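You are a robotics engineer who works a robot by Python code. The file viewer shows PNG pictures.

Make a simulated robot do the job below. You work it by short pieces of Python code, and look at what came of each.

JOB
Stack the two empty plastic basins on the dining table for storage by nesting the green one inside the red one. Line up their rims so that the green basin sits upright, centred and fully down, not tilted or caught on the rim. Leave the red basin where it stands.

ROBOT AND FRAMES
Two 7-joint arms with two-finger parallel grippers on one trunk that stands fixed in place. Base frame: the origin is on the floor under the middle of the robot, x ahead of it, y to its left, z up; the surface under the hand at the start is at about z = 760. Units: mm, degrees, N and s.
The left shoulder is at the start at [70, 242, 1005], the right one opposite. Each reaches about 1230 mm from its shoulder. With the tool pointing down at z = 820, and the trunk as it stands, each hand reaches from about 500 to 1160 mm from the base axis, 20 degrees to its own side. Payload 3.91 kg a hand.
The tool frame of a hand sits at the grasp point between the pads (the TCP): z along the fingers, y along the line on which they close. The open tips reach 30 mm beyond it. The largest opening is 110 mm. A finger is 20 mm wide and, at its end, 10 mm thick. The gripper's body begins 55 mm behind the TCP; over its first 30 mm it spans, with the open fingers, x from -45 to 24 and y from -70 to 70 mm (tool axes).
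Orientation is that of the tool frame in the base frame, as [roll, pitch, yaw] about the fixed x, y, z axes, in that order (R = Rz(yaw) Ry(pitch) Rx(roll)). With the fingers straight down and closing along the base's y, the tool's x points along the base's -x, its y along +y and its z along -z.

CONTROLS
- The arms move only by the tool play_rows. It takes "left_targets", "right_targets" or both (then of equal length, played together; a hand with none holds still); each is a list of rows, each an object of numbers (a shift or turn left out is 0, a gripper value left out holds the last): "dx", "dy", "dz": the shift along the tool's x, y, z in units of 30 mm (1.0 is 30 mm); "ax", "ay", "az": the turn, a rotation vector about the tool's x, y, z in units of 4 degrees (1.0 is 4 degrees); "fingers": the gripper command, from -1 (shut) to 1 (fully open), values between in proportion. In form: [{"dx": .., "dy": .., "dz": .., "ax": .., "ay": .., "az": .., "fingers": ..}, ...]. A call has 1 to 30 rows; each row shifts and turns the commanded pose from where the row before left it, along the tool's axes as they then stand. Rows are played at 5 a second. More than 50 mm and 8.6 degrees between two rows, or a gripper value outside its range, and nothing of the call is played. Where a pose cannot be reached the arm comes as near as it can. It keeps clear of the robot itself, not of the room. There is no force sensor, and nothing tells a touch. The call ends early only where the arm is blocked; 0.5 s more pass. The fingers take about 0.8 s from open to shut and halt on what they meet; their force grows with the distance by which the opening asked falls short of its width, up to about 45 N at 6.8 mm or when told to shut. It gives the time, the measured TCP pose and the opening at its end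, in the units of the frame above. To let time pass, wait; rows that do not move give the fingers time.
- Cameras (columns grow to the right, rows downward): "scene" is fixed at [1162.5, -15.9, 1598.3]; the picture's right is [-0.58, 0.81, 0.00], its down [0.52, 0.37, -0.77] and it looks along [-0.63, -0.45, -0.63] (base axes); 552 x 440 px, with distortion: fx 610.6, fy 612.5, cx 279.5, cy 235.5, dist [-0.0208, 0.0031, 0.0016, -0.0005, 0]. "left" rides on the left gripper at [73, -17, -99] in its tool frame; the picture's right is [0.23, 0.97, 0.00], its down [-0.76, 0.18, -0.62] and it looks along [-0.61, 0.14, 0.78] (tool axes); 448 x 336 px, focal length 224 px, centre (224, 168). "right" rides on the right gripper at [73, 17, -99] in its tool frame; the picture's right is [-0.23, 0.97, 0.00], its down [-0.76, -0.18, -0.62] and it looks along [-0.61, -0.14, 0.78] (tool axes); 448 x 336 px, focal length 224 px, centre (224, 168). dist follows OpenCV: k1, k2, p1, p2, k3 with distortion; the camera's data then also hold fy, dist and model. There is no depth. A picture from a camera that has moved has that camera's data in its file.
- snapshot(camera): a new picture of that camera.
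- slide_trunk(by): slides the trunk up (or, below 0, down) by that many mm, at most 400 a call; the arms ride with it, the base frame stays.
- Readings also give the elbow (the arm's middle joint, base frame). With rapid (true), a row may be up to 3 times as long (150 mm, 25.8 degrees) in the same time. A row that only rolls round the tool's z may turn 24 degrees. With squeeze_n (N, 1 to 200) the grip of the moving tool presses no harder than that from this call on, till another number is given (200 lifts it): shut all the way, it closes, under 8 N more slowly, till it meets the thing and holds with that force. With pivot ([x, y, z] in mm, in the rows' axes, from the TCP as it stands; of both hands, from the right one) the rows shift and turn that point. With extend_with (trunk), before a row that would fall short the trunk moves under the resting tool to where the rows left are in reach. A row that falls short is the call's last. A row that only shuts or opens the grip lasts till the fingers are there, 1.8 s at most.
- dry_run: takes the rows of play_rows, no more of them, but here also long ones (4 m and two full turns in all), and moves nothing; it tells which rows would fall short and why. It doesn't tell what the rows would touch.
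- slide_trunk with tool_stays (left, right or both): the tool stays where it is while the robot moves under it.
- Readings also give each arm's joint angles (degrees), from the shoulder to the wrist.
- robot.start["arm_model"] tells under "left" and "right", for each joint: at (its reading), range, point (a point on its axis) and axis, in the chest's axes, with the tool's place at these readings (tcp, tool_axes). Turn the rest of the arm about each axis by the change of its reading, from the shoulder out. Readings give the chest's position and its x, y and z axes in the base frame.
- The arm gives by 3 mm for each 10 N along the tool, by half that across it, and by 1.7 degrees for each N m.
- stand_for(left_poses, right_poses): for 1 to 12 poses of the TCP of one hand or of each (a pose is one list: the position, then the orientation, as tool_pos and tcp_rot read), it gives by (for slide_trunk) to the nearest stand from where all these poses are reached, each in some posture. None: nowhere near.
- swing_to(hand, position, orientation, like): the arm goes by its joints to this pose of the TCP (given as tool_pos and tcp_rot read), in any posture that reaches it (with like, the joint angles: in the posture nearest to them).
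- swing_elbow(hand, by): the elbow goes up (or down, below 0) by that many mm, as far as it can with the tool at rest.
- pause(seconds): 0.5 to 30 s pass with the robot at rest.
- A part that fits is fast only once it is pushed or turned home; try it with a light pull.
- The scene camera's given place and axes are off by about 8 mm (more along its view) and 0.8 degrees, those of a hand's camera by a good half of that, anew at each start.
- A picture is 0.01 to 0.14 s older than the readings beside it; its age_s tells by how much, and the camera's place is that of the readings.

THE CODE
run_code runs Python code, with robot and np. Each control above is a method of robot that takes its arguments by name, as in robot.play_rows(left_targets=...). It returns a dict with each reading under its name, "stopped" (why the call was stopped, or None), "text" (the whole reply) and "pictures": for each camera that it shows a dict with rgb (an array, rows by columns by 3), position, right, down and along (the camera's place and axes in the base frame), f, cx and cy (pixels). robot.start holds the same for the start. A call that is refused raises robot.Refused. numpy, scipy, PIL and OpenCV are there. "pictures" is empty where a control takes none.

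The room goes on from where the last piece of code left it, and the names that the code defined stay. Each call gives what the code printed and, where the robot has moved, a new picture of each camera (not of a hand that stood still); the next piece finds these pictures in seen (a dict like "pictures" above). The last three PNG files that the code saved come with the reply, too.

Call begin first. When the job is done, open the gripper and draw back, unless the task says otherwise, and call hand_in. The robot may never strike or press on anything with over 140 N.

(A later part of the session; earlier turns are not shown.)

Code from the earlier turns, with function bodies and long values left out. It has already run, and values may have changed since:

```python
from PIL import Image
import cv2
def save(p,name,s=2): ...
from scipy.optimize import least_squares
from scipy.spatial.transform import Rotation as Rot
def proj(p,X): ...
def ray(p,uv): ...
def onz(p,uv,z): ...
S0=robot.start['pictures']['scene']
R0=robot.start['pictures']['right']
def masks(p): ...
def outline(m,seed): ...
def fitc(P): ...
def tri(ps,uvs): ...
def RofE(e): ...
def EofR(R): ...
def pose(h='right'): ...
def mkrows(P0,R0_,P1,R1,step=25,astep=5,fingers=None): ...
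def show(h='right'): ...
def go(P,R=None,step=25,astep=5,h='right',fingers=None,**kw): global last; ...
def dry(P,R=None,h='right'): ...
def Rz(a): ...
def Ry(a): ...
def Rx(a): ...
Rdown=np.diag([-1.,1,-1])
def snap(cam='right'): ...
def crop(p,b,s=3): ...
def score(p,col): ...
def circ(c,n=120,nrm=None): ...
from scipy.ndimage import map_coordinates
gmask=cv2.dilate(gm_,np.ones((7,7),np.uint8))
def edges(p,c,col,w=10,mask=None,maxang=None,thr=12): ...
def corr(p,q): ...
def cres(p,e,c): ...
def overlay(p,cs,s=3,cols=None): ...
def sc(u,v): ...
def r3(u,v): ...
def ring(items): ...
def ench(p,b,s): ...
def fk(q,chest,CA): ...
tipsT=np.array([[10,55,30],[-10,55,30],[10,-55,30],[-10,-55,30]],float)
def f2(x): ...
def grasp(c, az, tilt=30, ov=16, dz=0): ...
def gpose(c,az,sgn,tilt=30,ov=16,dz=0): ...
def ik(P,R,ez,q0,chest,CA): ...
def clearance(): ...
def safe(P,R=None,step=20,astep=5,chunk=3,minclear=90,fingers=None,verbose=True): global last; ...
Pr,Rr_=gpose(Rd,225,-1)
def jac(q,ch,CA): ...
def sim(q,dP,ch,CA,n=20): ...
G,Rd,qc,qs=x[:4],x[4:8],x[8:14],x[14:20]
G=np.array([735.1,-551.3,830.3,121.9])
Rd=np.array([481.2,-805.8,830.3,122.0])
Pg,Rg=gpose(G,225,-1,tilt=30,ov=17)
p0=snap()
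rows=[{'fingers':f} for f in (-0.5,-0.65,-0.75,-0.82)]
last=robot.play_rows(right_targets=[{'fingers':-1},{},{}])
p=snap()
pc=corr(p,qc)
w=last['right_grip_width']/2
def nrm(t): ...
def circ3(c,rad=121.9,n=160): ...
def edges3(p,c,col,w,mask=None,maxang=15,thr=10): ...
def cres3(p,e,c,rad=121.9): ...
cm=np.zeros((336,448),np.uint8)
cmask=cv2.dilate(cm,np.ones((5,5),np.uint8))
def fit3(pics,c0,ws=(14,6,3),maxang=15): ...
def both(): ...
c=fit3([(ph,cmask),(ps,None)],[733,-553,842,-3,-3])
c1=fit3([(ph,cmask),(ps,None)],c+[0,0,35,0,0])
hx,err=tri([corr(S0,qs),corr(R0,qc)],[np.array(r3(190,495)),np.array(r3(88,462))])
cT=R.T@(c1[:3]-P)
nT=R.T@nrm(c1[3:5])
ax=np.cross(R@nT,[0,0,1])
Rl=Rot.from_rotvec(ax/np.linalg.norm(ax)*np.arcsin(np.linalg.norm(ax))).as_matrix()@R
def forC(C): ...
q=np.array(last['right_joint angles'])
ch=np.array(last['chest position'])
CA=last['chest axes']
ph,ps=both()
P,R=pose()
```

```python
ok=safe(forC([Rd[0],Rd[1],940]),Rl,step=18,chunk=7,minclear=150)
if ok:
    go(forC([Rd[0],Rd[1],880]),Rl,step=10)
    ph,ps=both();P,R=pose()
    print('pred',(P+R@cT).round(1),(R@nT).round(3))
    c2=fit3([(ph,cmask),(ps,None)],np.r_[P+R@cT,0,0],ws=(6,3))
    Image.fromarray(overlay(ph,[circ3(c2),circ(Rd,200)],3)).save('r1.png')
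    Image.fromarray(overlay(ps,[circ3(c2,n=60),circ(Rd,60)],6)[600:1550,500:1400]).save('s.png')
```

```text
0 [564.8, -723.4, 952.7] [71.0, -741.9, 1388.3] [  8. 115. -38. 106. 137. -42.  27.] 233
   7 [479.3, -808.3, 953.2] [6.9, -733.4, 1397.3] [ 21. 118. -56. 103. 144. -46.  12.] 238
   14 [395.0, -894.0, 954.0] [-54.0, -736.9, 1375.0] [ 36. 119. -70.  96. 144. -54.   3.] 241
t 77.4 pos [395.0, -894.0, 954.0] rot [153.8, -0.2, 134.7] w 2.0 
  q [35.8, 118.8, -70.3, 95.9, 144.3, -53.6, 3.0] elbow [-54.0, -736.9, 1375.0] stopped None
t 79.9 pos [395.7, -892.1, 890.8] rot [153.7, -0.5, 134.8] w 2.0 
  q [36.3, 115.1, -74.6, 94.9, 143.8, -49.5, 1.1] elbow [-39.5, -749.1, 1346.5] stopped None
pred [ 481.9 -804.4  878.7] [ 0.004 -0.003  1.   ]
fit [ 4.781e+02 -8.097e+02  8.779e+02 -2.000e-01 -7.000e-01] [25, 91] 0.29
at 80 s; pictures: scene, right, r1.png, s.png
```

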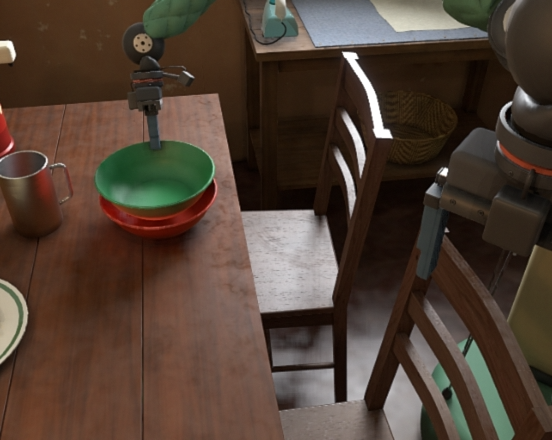

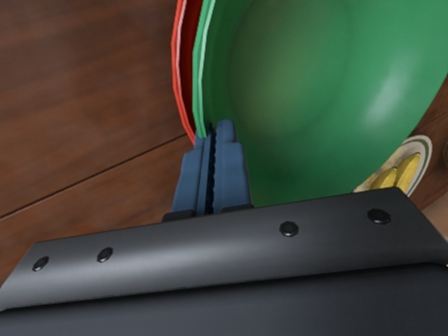

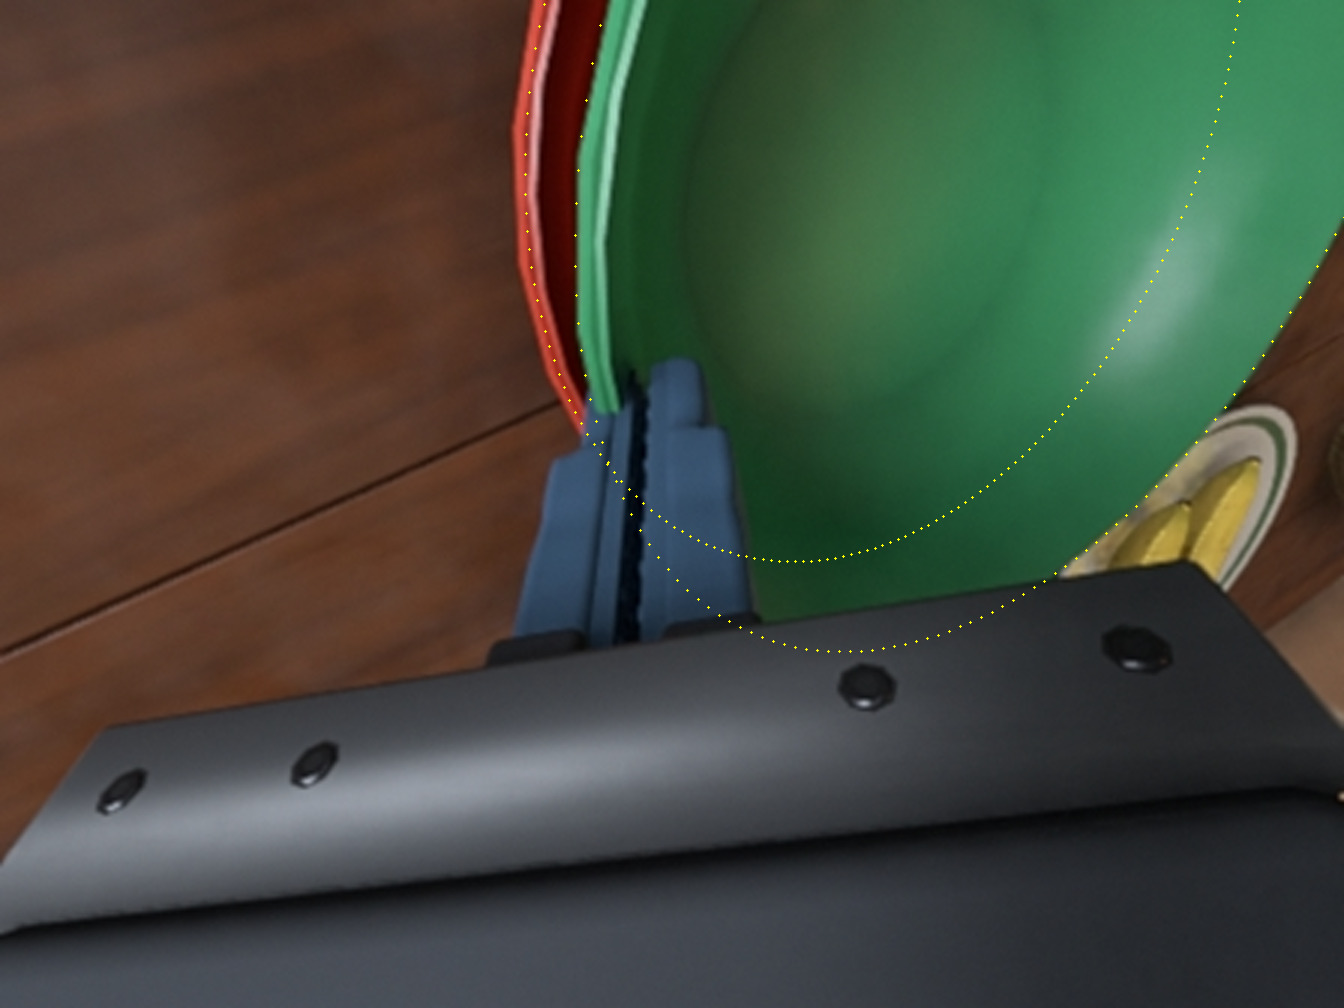

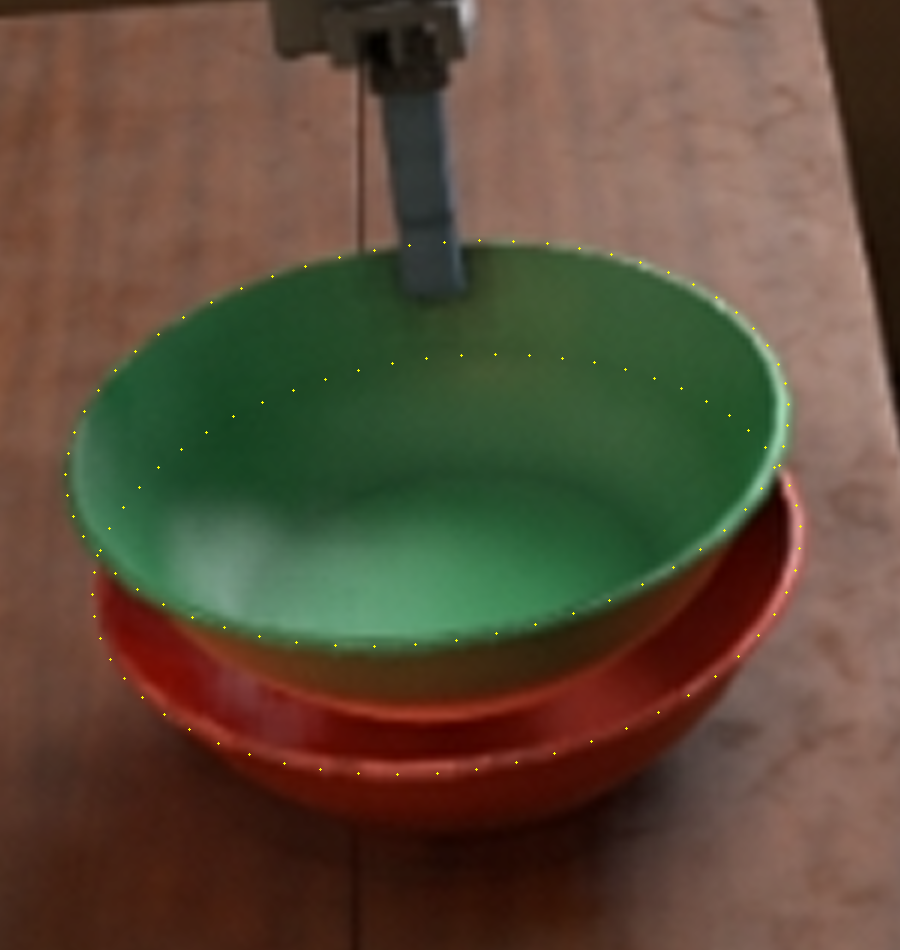

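```python
go(forC([Rd[0],Rd[1],862]),Rl,step=5)
go(forC([Rd[0],Rd[1],855]),Rl,step=3)
ph,ps=both();P,R=pose()
print('pred',(P+R@cT).round(1),(R@nT).round(3),'outer tip',(P+R@np.array([0,-11,30])).round(1))
c2=fit3([(ph,cmask),(ps,None)],np.r_[P+R@cT,0,0],ws=(5,3))
Image.fromarray(overlay(ph,[circ(Rd,200)],3)).save('r1.png')
Image.fromarray(overlay(ps,[circ(Rd,60)],6)[600:1550,500:1400]).save('s.png')
```

```text
t 80.9 pos [393.0, -894.8, 873.5] rot [153.4, 0.1, 134.1] w 2.0 
  q [36.8, 114.2, -76.3, 94.4, 144.3, -47.9, 0.1] elbow [-34.7, -751.7, 1339.2] stopped None
t 81.8 pos [396.1, -893.3, 868.3] rot [153.9, 0.0, 135.2] w 2.0 
  q [36.6, 113.6, -76.2, 94.3, 143.6, -48.1, -0.2] elbow [-32.5, -751.1, 1331.5] stopped None
pred [ 481.7 -805.1  855.8] [0.    0.005 1.   ] outer tip [ 398.4 -890.9  836.5]
fit [ 4.790e+02 -8.079e+02  8.561e+02 -3.000e-01 -4.000e-01] [26, 90] 0.21
at 82 s; pictures: scene, right, r1.png, s.png
```

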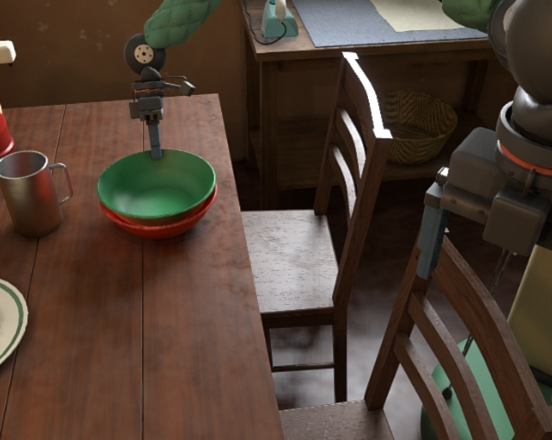

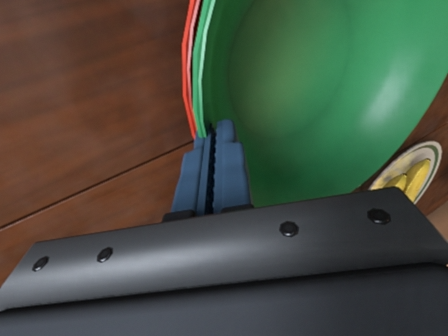

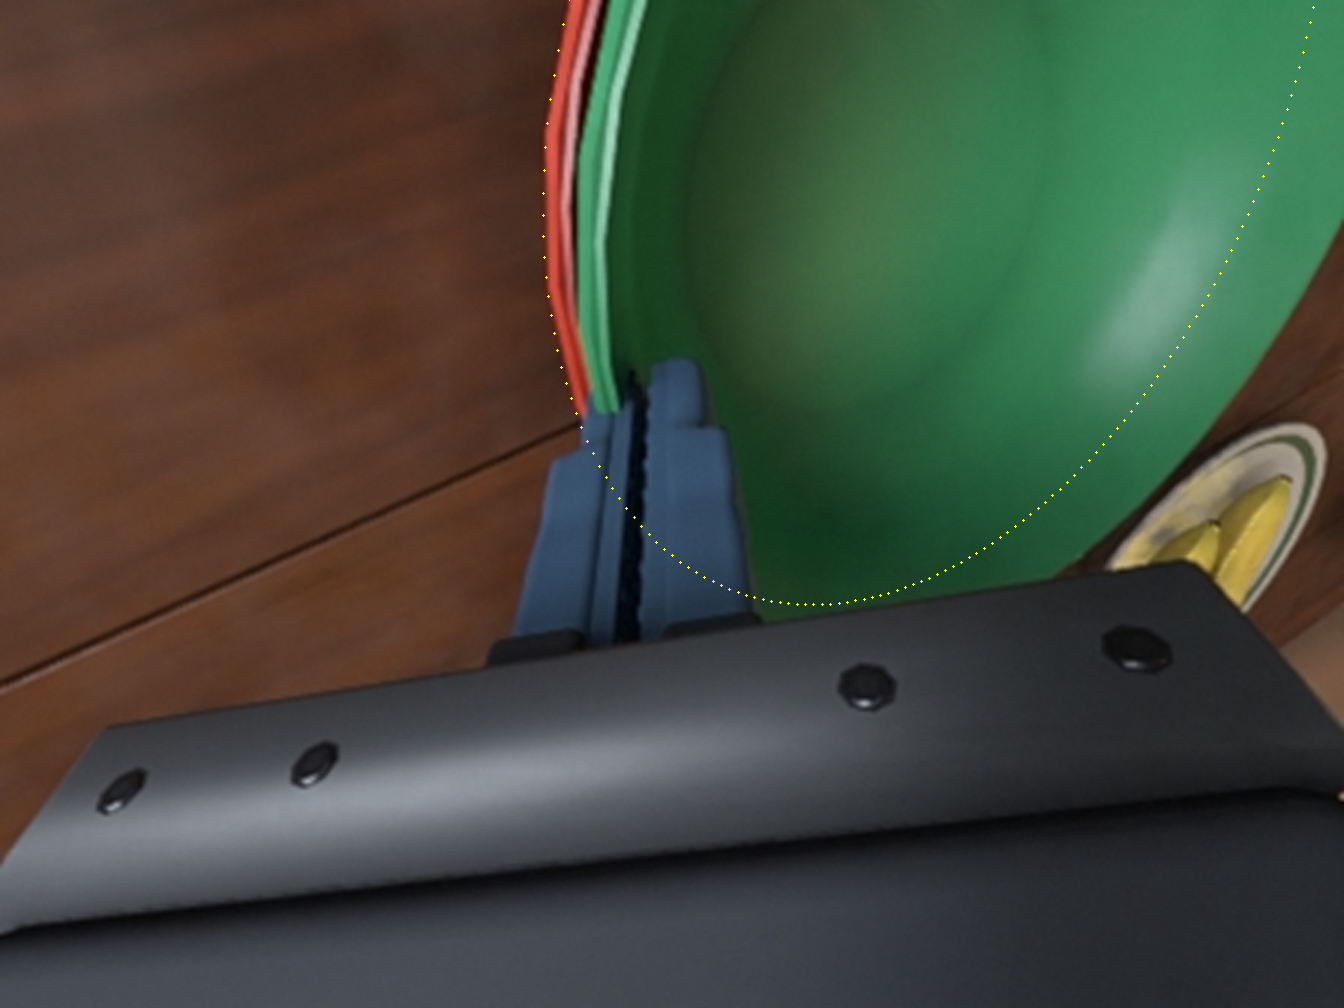

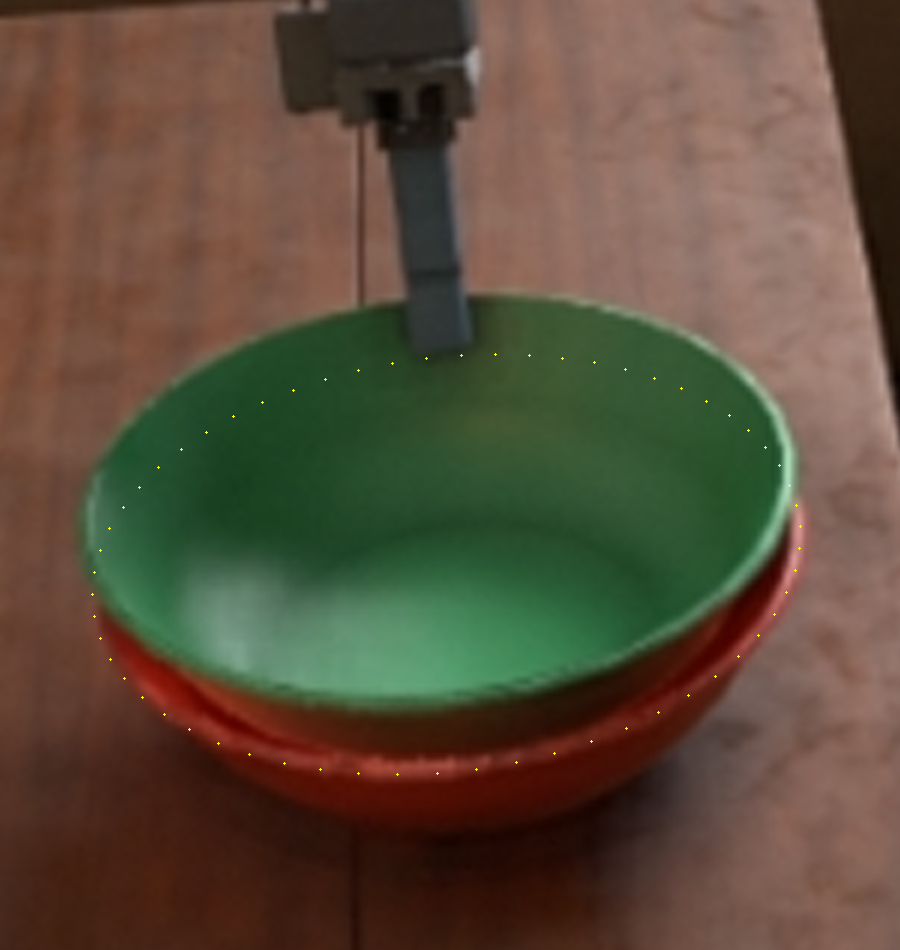

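```python
go(pose()[0]+[0.5,0.5,-2.5],None,step=1.5)
last=robot.play_rows(right_targets=[{'fingers':-0.55},{},{},{}]);show()
last=robot.pause(seconds=1.0)
ph,ps=both();P,R=pose()
c3=fit3([(ph,cmask),(ps,None)],np.r_[Rd[:2],842,0,0],ws=(8,5,3))
Image.fromarray(overlay(ph,[circ(Rd,200)],3)).save('r1.png')
Image.fromarray(overlay(ps,[circ(Rd,60)],6)[600:1550,500:1400]).save('s.png')
```

```text
t 82.5 pos [394.8, -892.1, 864.0] rot [153.9, 0.0, 135.2] w 2.0 
  q [36.6, 113.4, -76.4, 94.3, 143.6, -47.8, -0.2] elbow [-32.8, -751.3, 1331.1] stopped None
t 83.9 pos [395.2, -892.2, 864.1] rot [153.8, -0.1, 135.2] w 24.8 
  q [36.5, 113.3, -76.3, 94.1, 143.6, -48.0, -0.2] elbow [-29.0, -755.0, 1328.7] stopped None
fit [ 4.802e+02 -8.049e+02  8.397e+02  2.000e-01  1.000e+00] [37, 92] 0.16
at 85 s; pictures: scene, right, r1.png, s.png
```

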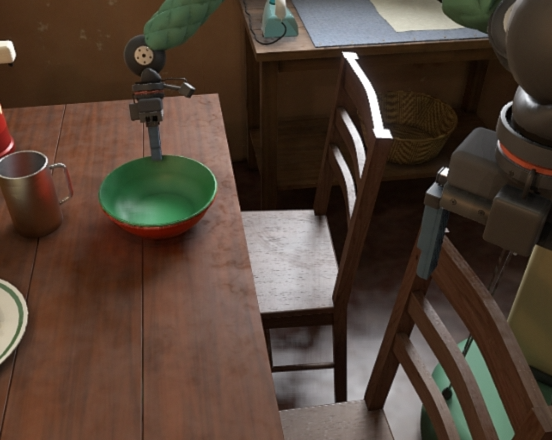

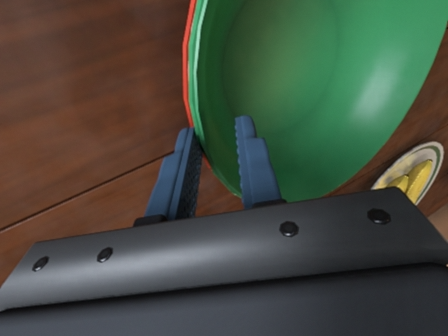

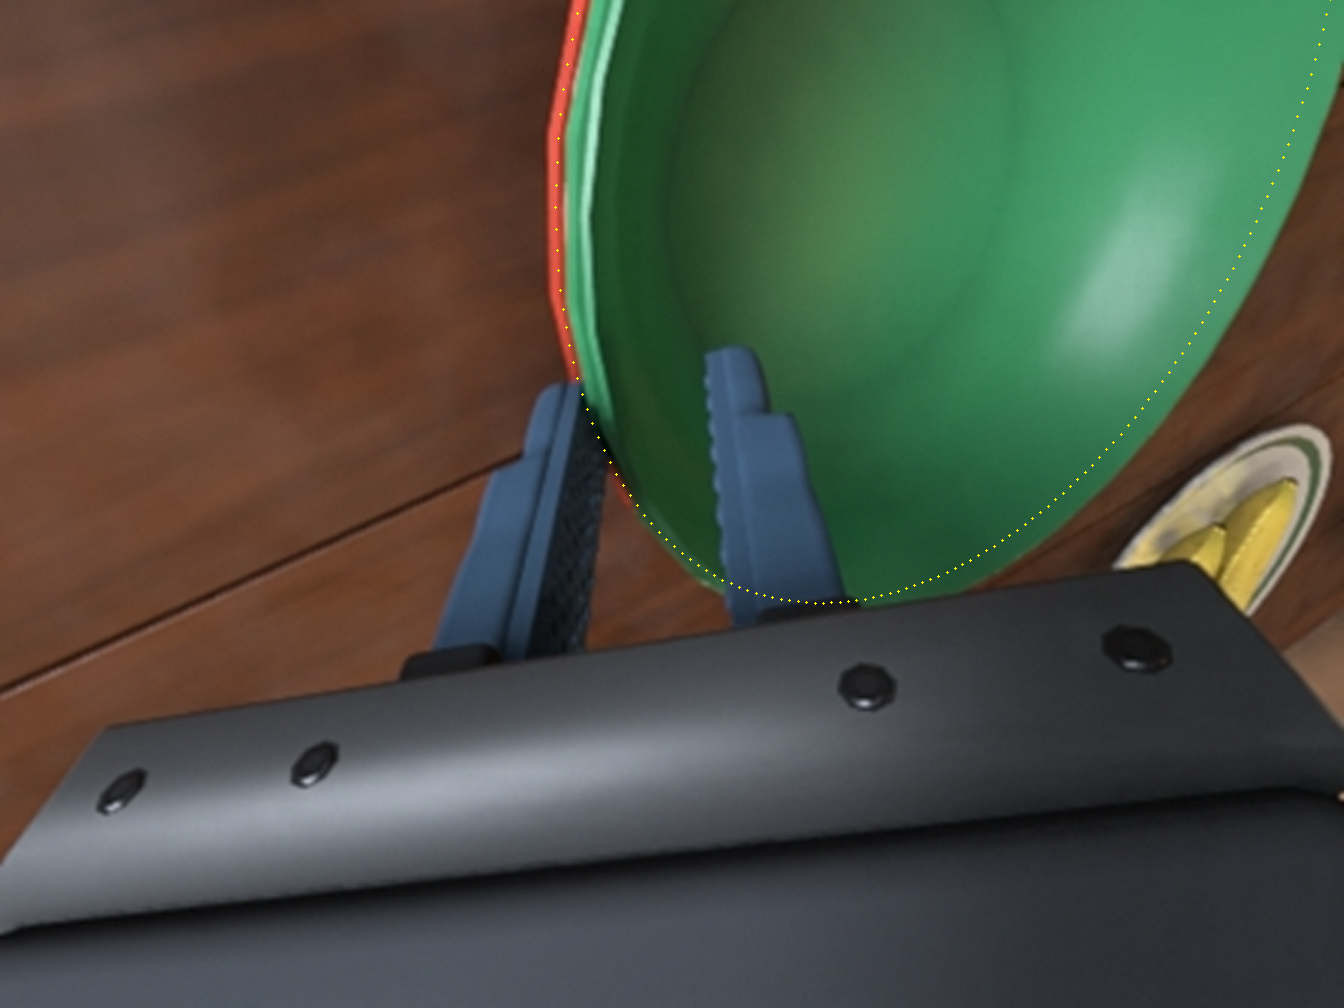

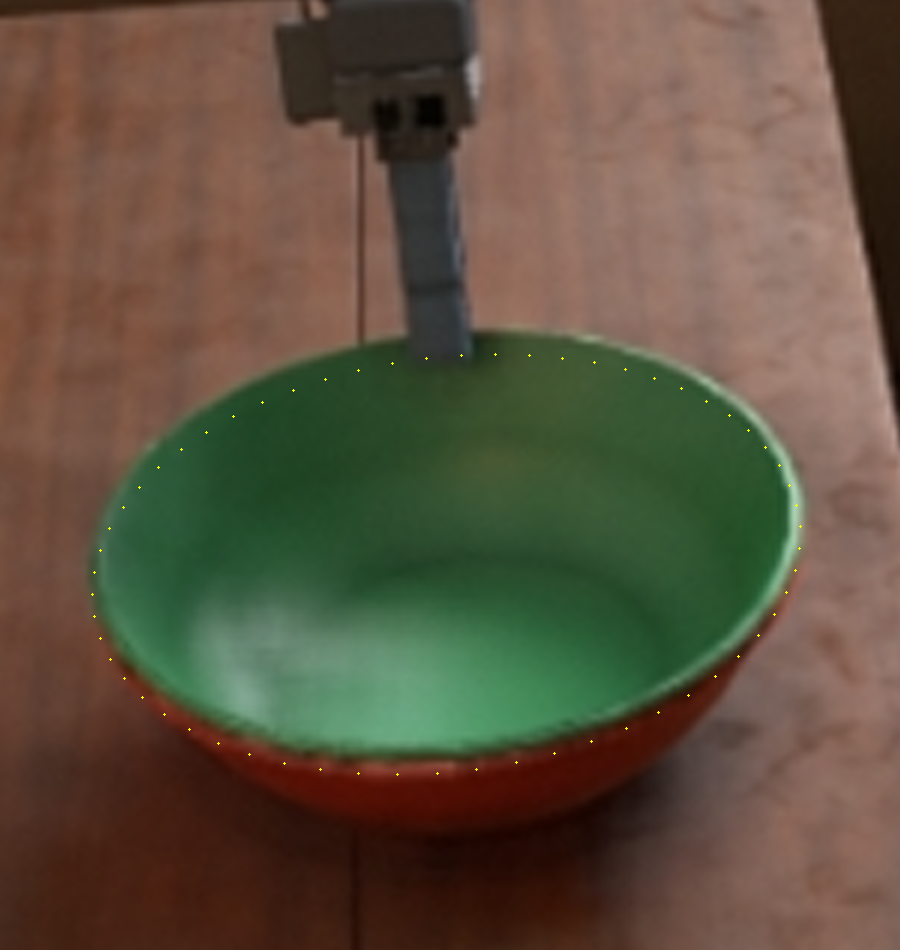

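```python
P,R=pose()
go(P-R[:,2]*45,R,step=8)
go(Pr+np.array([0,0,110]),Rg,step=15,fingers=1)
fv=[corr(snap(),qc)]
ok=safe([450,-790,1010],Rz(-35)@Rdown@Ry(12),chunk=4,minclear=130)
fv.append(corr(snap(),qc))
ps=corr(robot.snapshot(camera='scene')['pictures']['scene'],qs)
c4=fit3([(v,gmask) for v in fv]+[(ps,None)],c3,ws=(5,3))
c5=fit3([(v,gmask) for v in fv],c3,ws=(5,3))
save(fv[0],'r1.png',3);save(fv[1],'r2.png',3)
Image.fromarray(np.vstack([ench(S0,(85,145,235,250),7),ench(ps,(85,145,235,250),7)])).save('s.png')
```

```text
t 86.5 pos [381.9, -905.4, 904.7] rot [153.8, 0.0, 135.2] w 24.8 
  q [37.7, 116.2, -75.4, 93.9, 144.2, -51.6, -0.5] elbow [-49.1, -742.8, 1348.2] stopped None
t 87.8 pos [390.6, -896.4, 953.8] rot [150.3, -0.1, 134.7] w 110.0 
  q [41.2, 118.2, -73.8, 95.1, 145.6, -55.0, 1.3] elbow [-70.4, -737.9, 1356.8] stopped None
   0 [424.5, -836.2, 985.1] [-18.4, -728.0, 1400.7] [ 26. 119. -56. 101. 130. -63.  17.] 241
   4 [449.2, -791.9, 1011.9] [27.0, -727.2, 1418.6] [ 16. 119. -42. 104. 121. -73.  26.] 243
t 90.0 pos [449.2, -791.9, 1011.9] rot [179.5, -12.0, 145.2] w 110.0 
  q [16.3, 119.4, -42.0, 104.5, 120.6, -72.7, 26.0] elbow [27.0, -727.2, 1418.6] stopped None
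fit [ 4.810e+02 -8.059e+02  8.394e+02  7.000e-01  5.000e-01] [90, 124, 96] 0.49
fit [ 4.811e+02 -8.062e+02  8.392e+02  6.000e-01  2.000e-01] [90, 125] 0.5
at 90 s; pictures: scene, right, r1.png, r2.png, s.png
```

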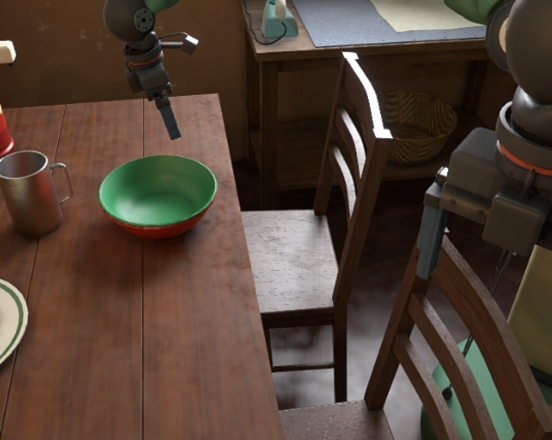

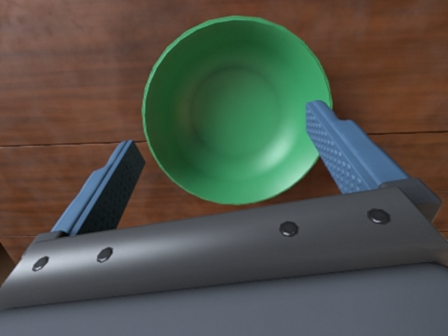

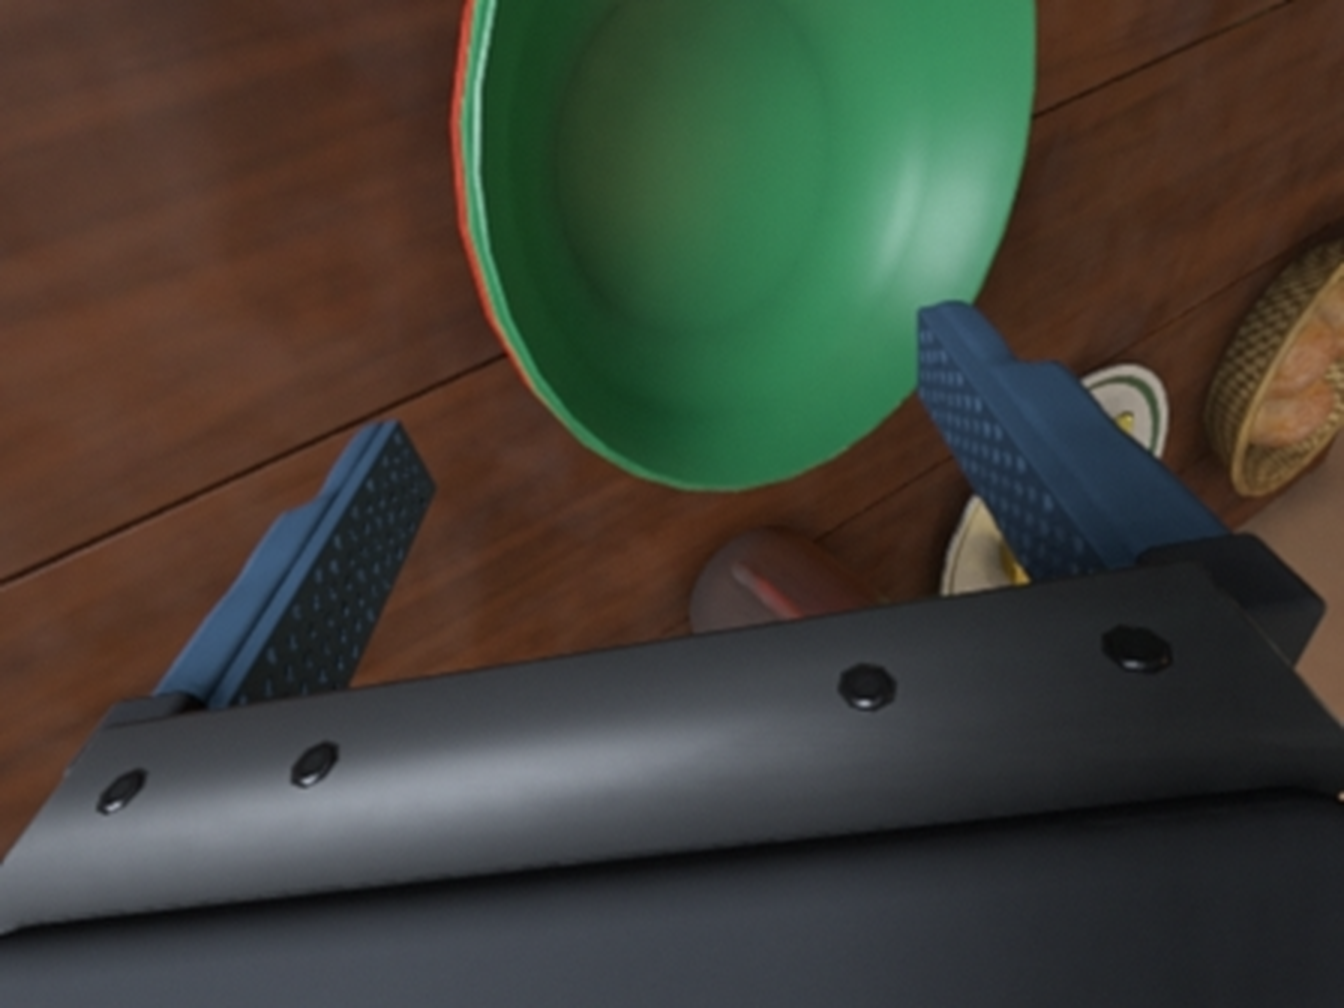

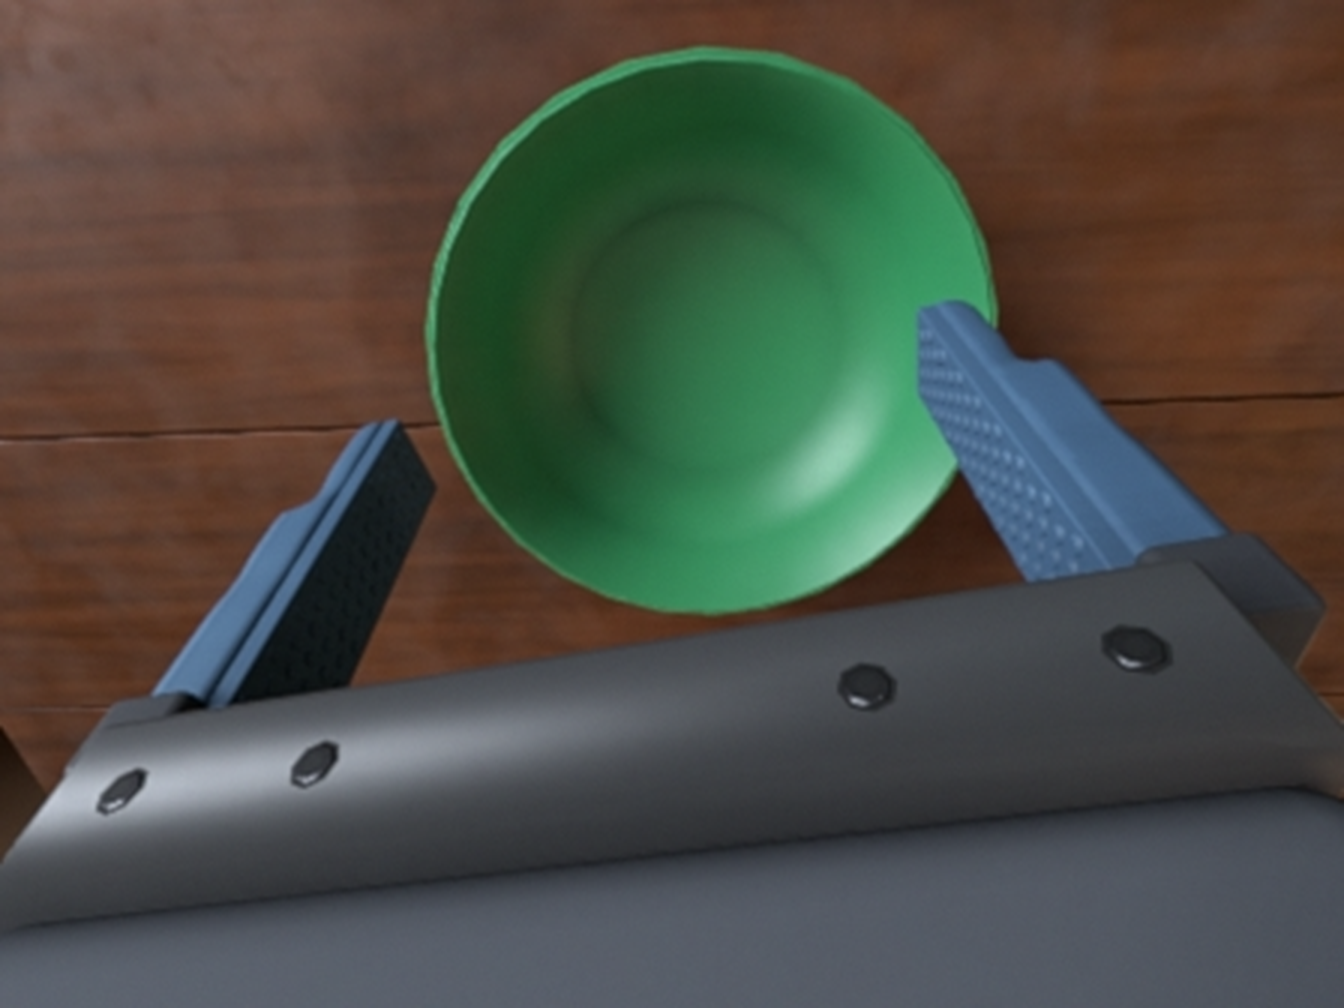

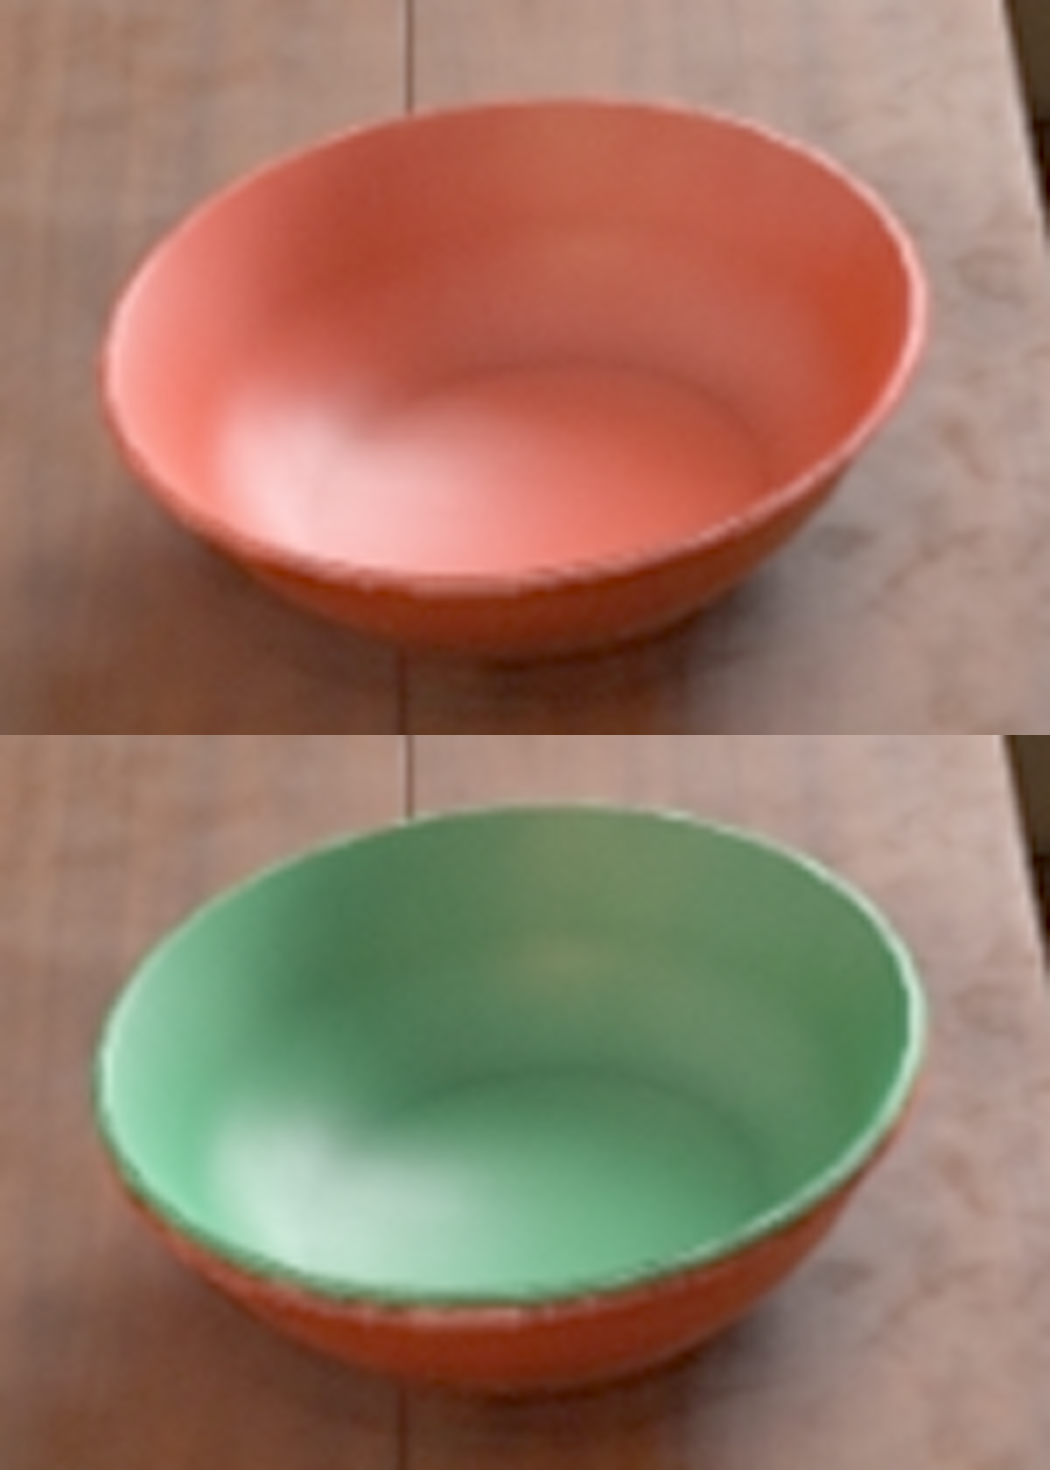

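```python
ok=safe([520,-680,1120],Rz(-35)@Rdown@Ry(12),chunk=4,minclear=130)
last=robot.pause(seconds=2)
ph,ps=both()
c6=fit3([(ph,gmask),(ps,None)],c4,ws=(5,3))
for nm,a,b in (('far post',(344,55),(350,55)),('near post',(383,133),(383.5,133.5))):
    print(nm,np.linalg.norm(onz(S0,a,960)-onz(S0,b,960)).round())
Image.fromarray(np.hstack([crop(S0,(0,0,552,440),1),crop(ps,(0,0,552,440),1)])).resize((1656,660)).save('cmp.png')
```

```text
0 [481.2, -742.0, 1059.4] [39.0, -721.5, 1432.3] [ 14. 120. -33. 107. 122. -77.  32.] 248
   4 [515.1, -691.6, 1105.7] [57.8, -714.2, 1441.7] [ 10. 121. -23. 108. 124. -80.  38.] 250
   8 [521.0, -679.0, 1117.7] [59.8, -712.2, 1447.0] [  9. 121. -21. 108. 125. -81.  39.] 250
t 93.8 pos [521.0, -679.0, 1117.7] rot [179.9, -12.2, 145.1] w 110.0 
  q [9.2, 121.1, -21.0, 108.5, 125.0, -81.0, 38.8] elbow [59.8, -712.2, 1447.0] stopped None
fit [ 4.800e+02 -8.063e+02  8.389e+02  4.000e-01  7.000e-01] [139, 96] 0.26
far post 16.0
near post 2.0
at 96 s; pictures: scene, right, cmp.png
```

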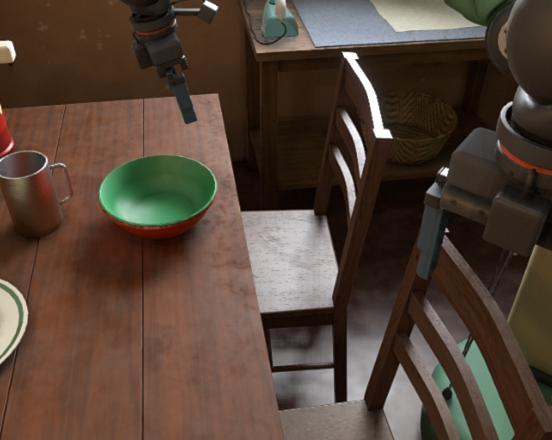

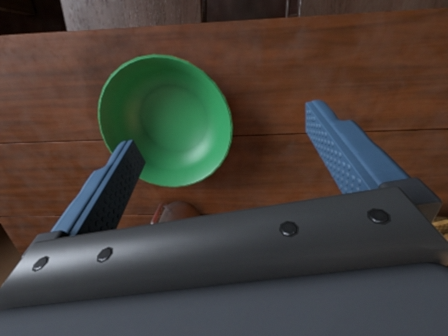

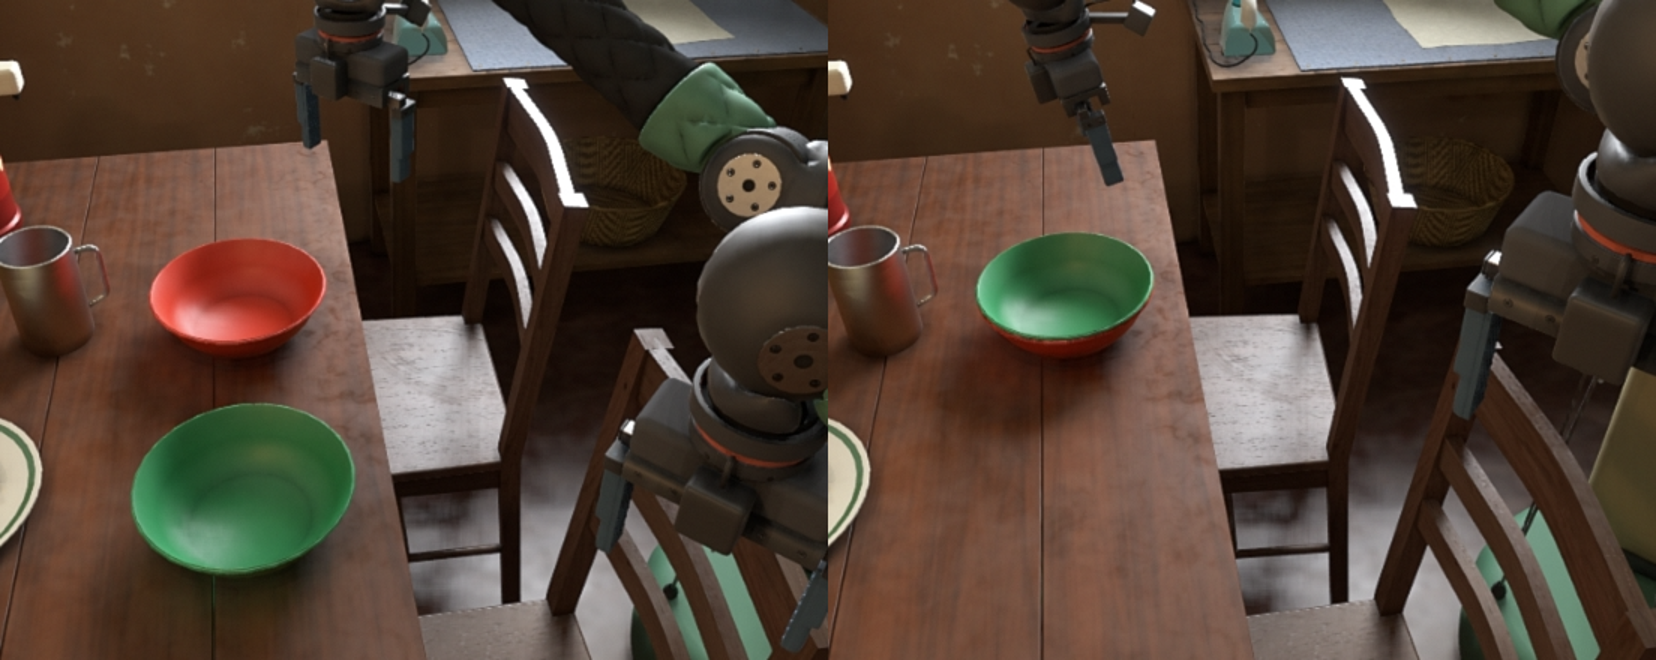

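Request:
hand_in()

```text
Handed in.
```

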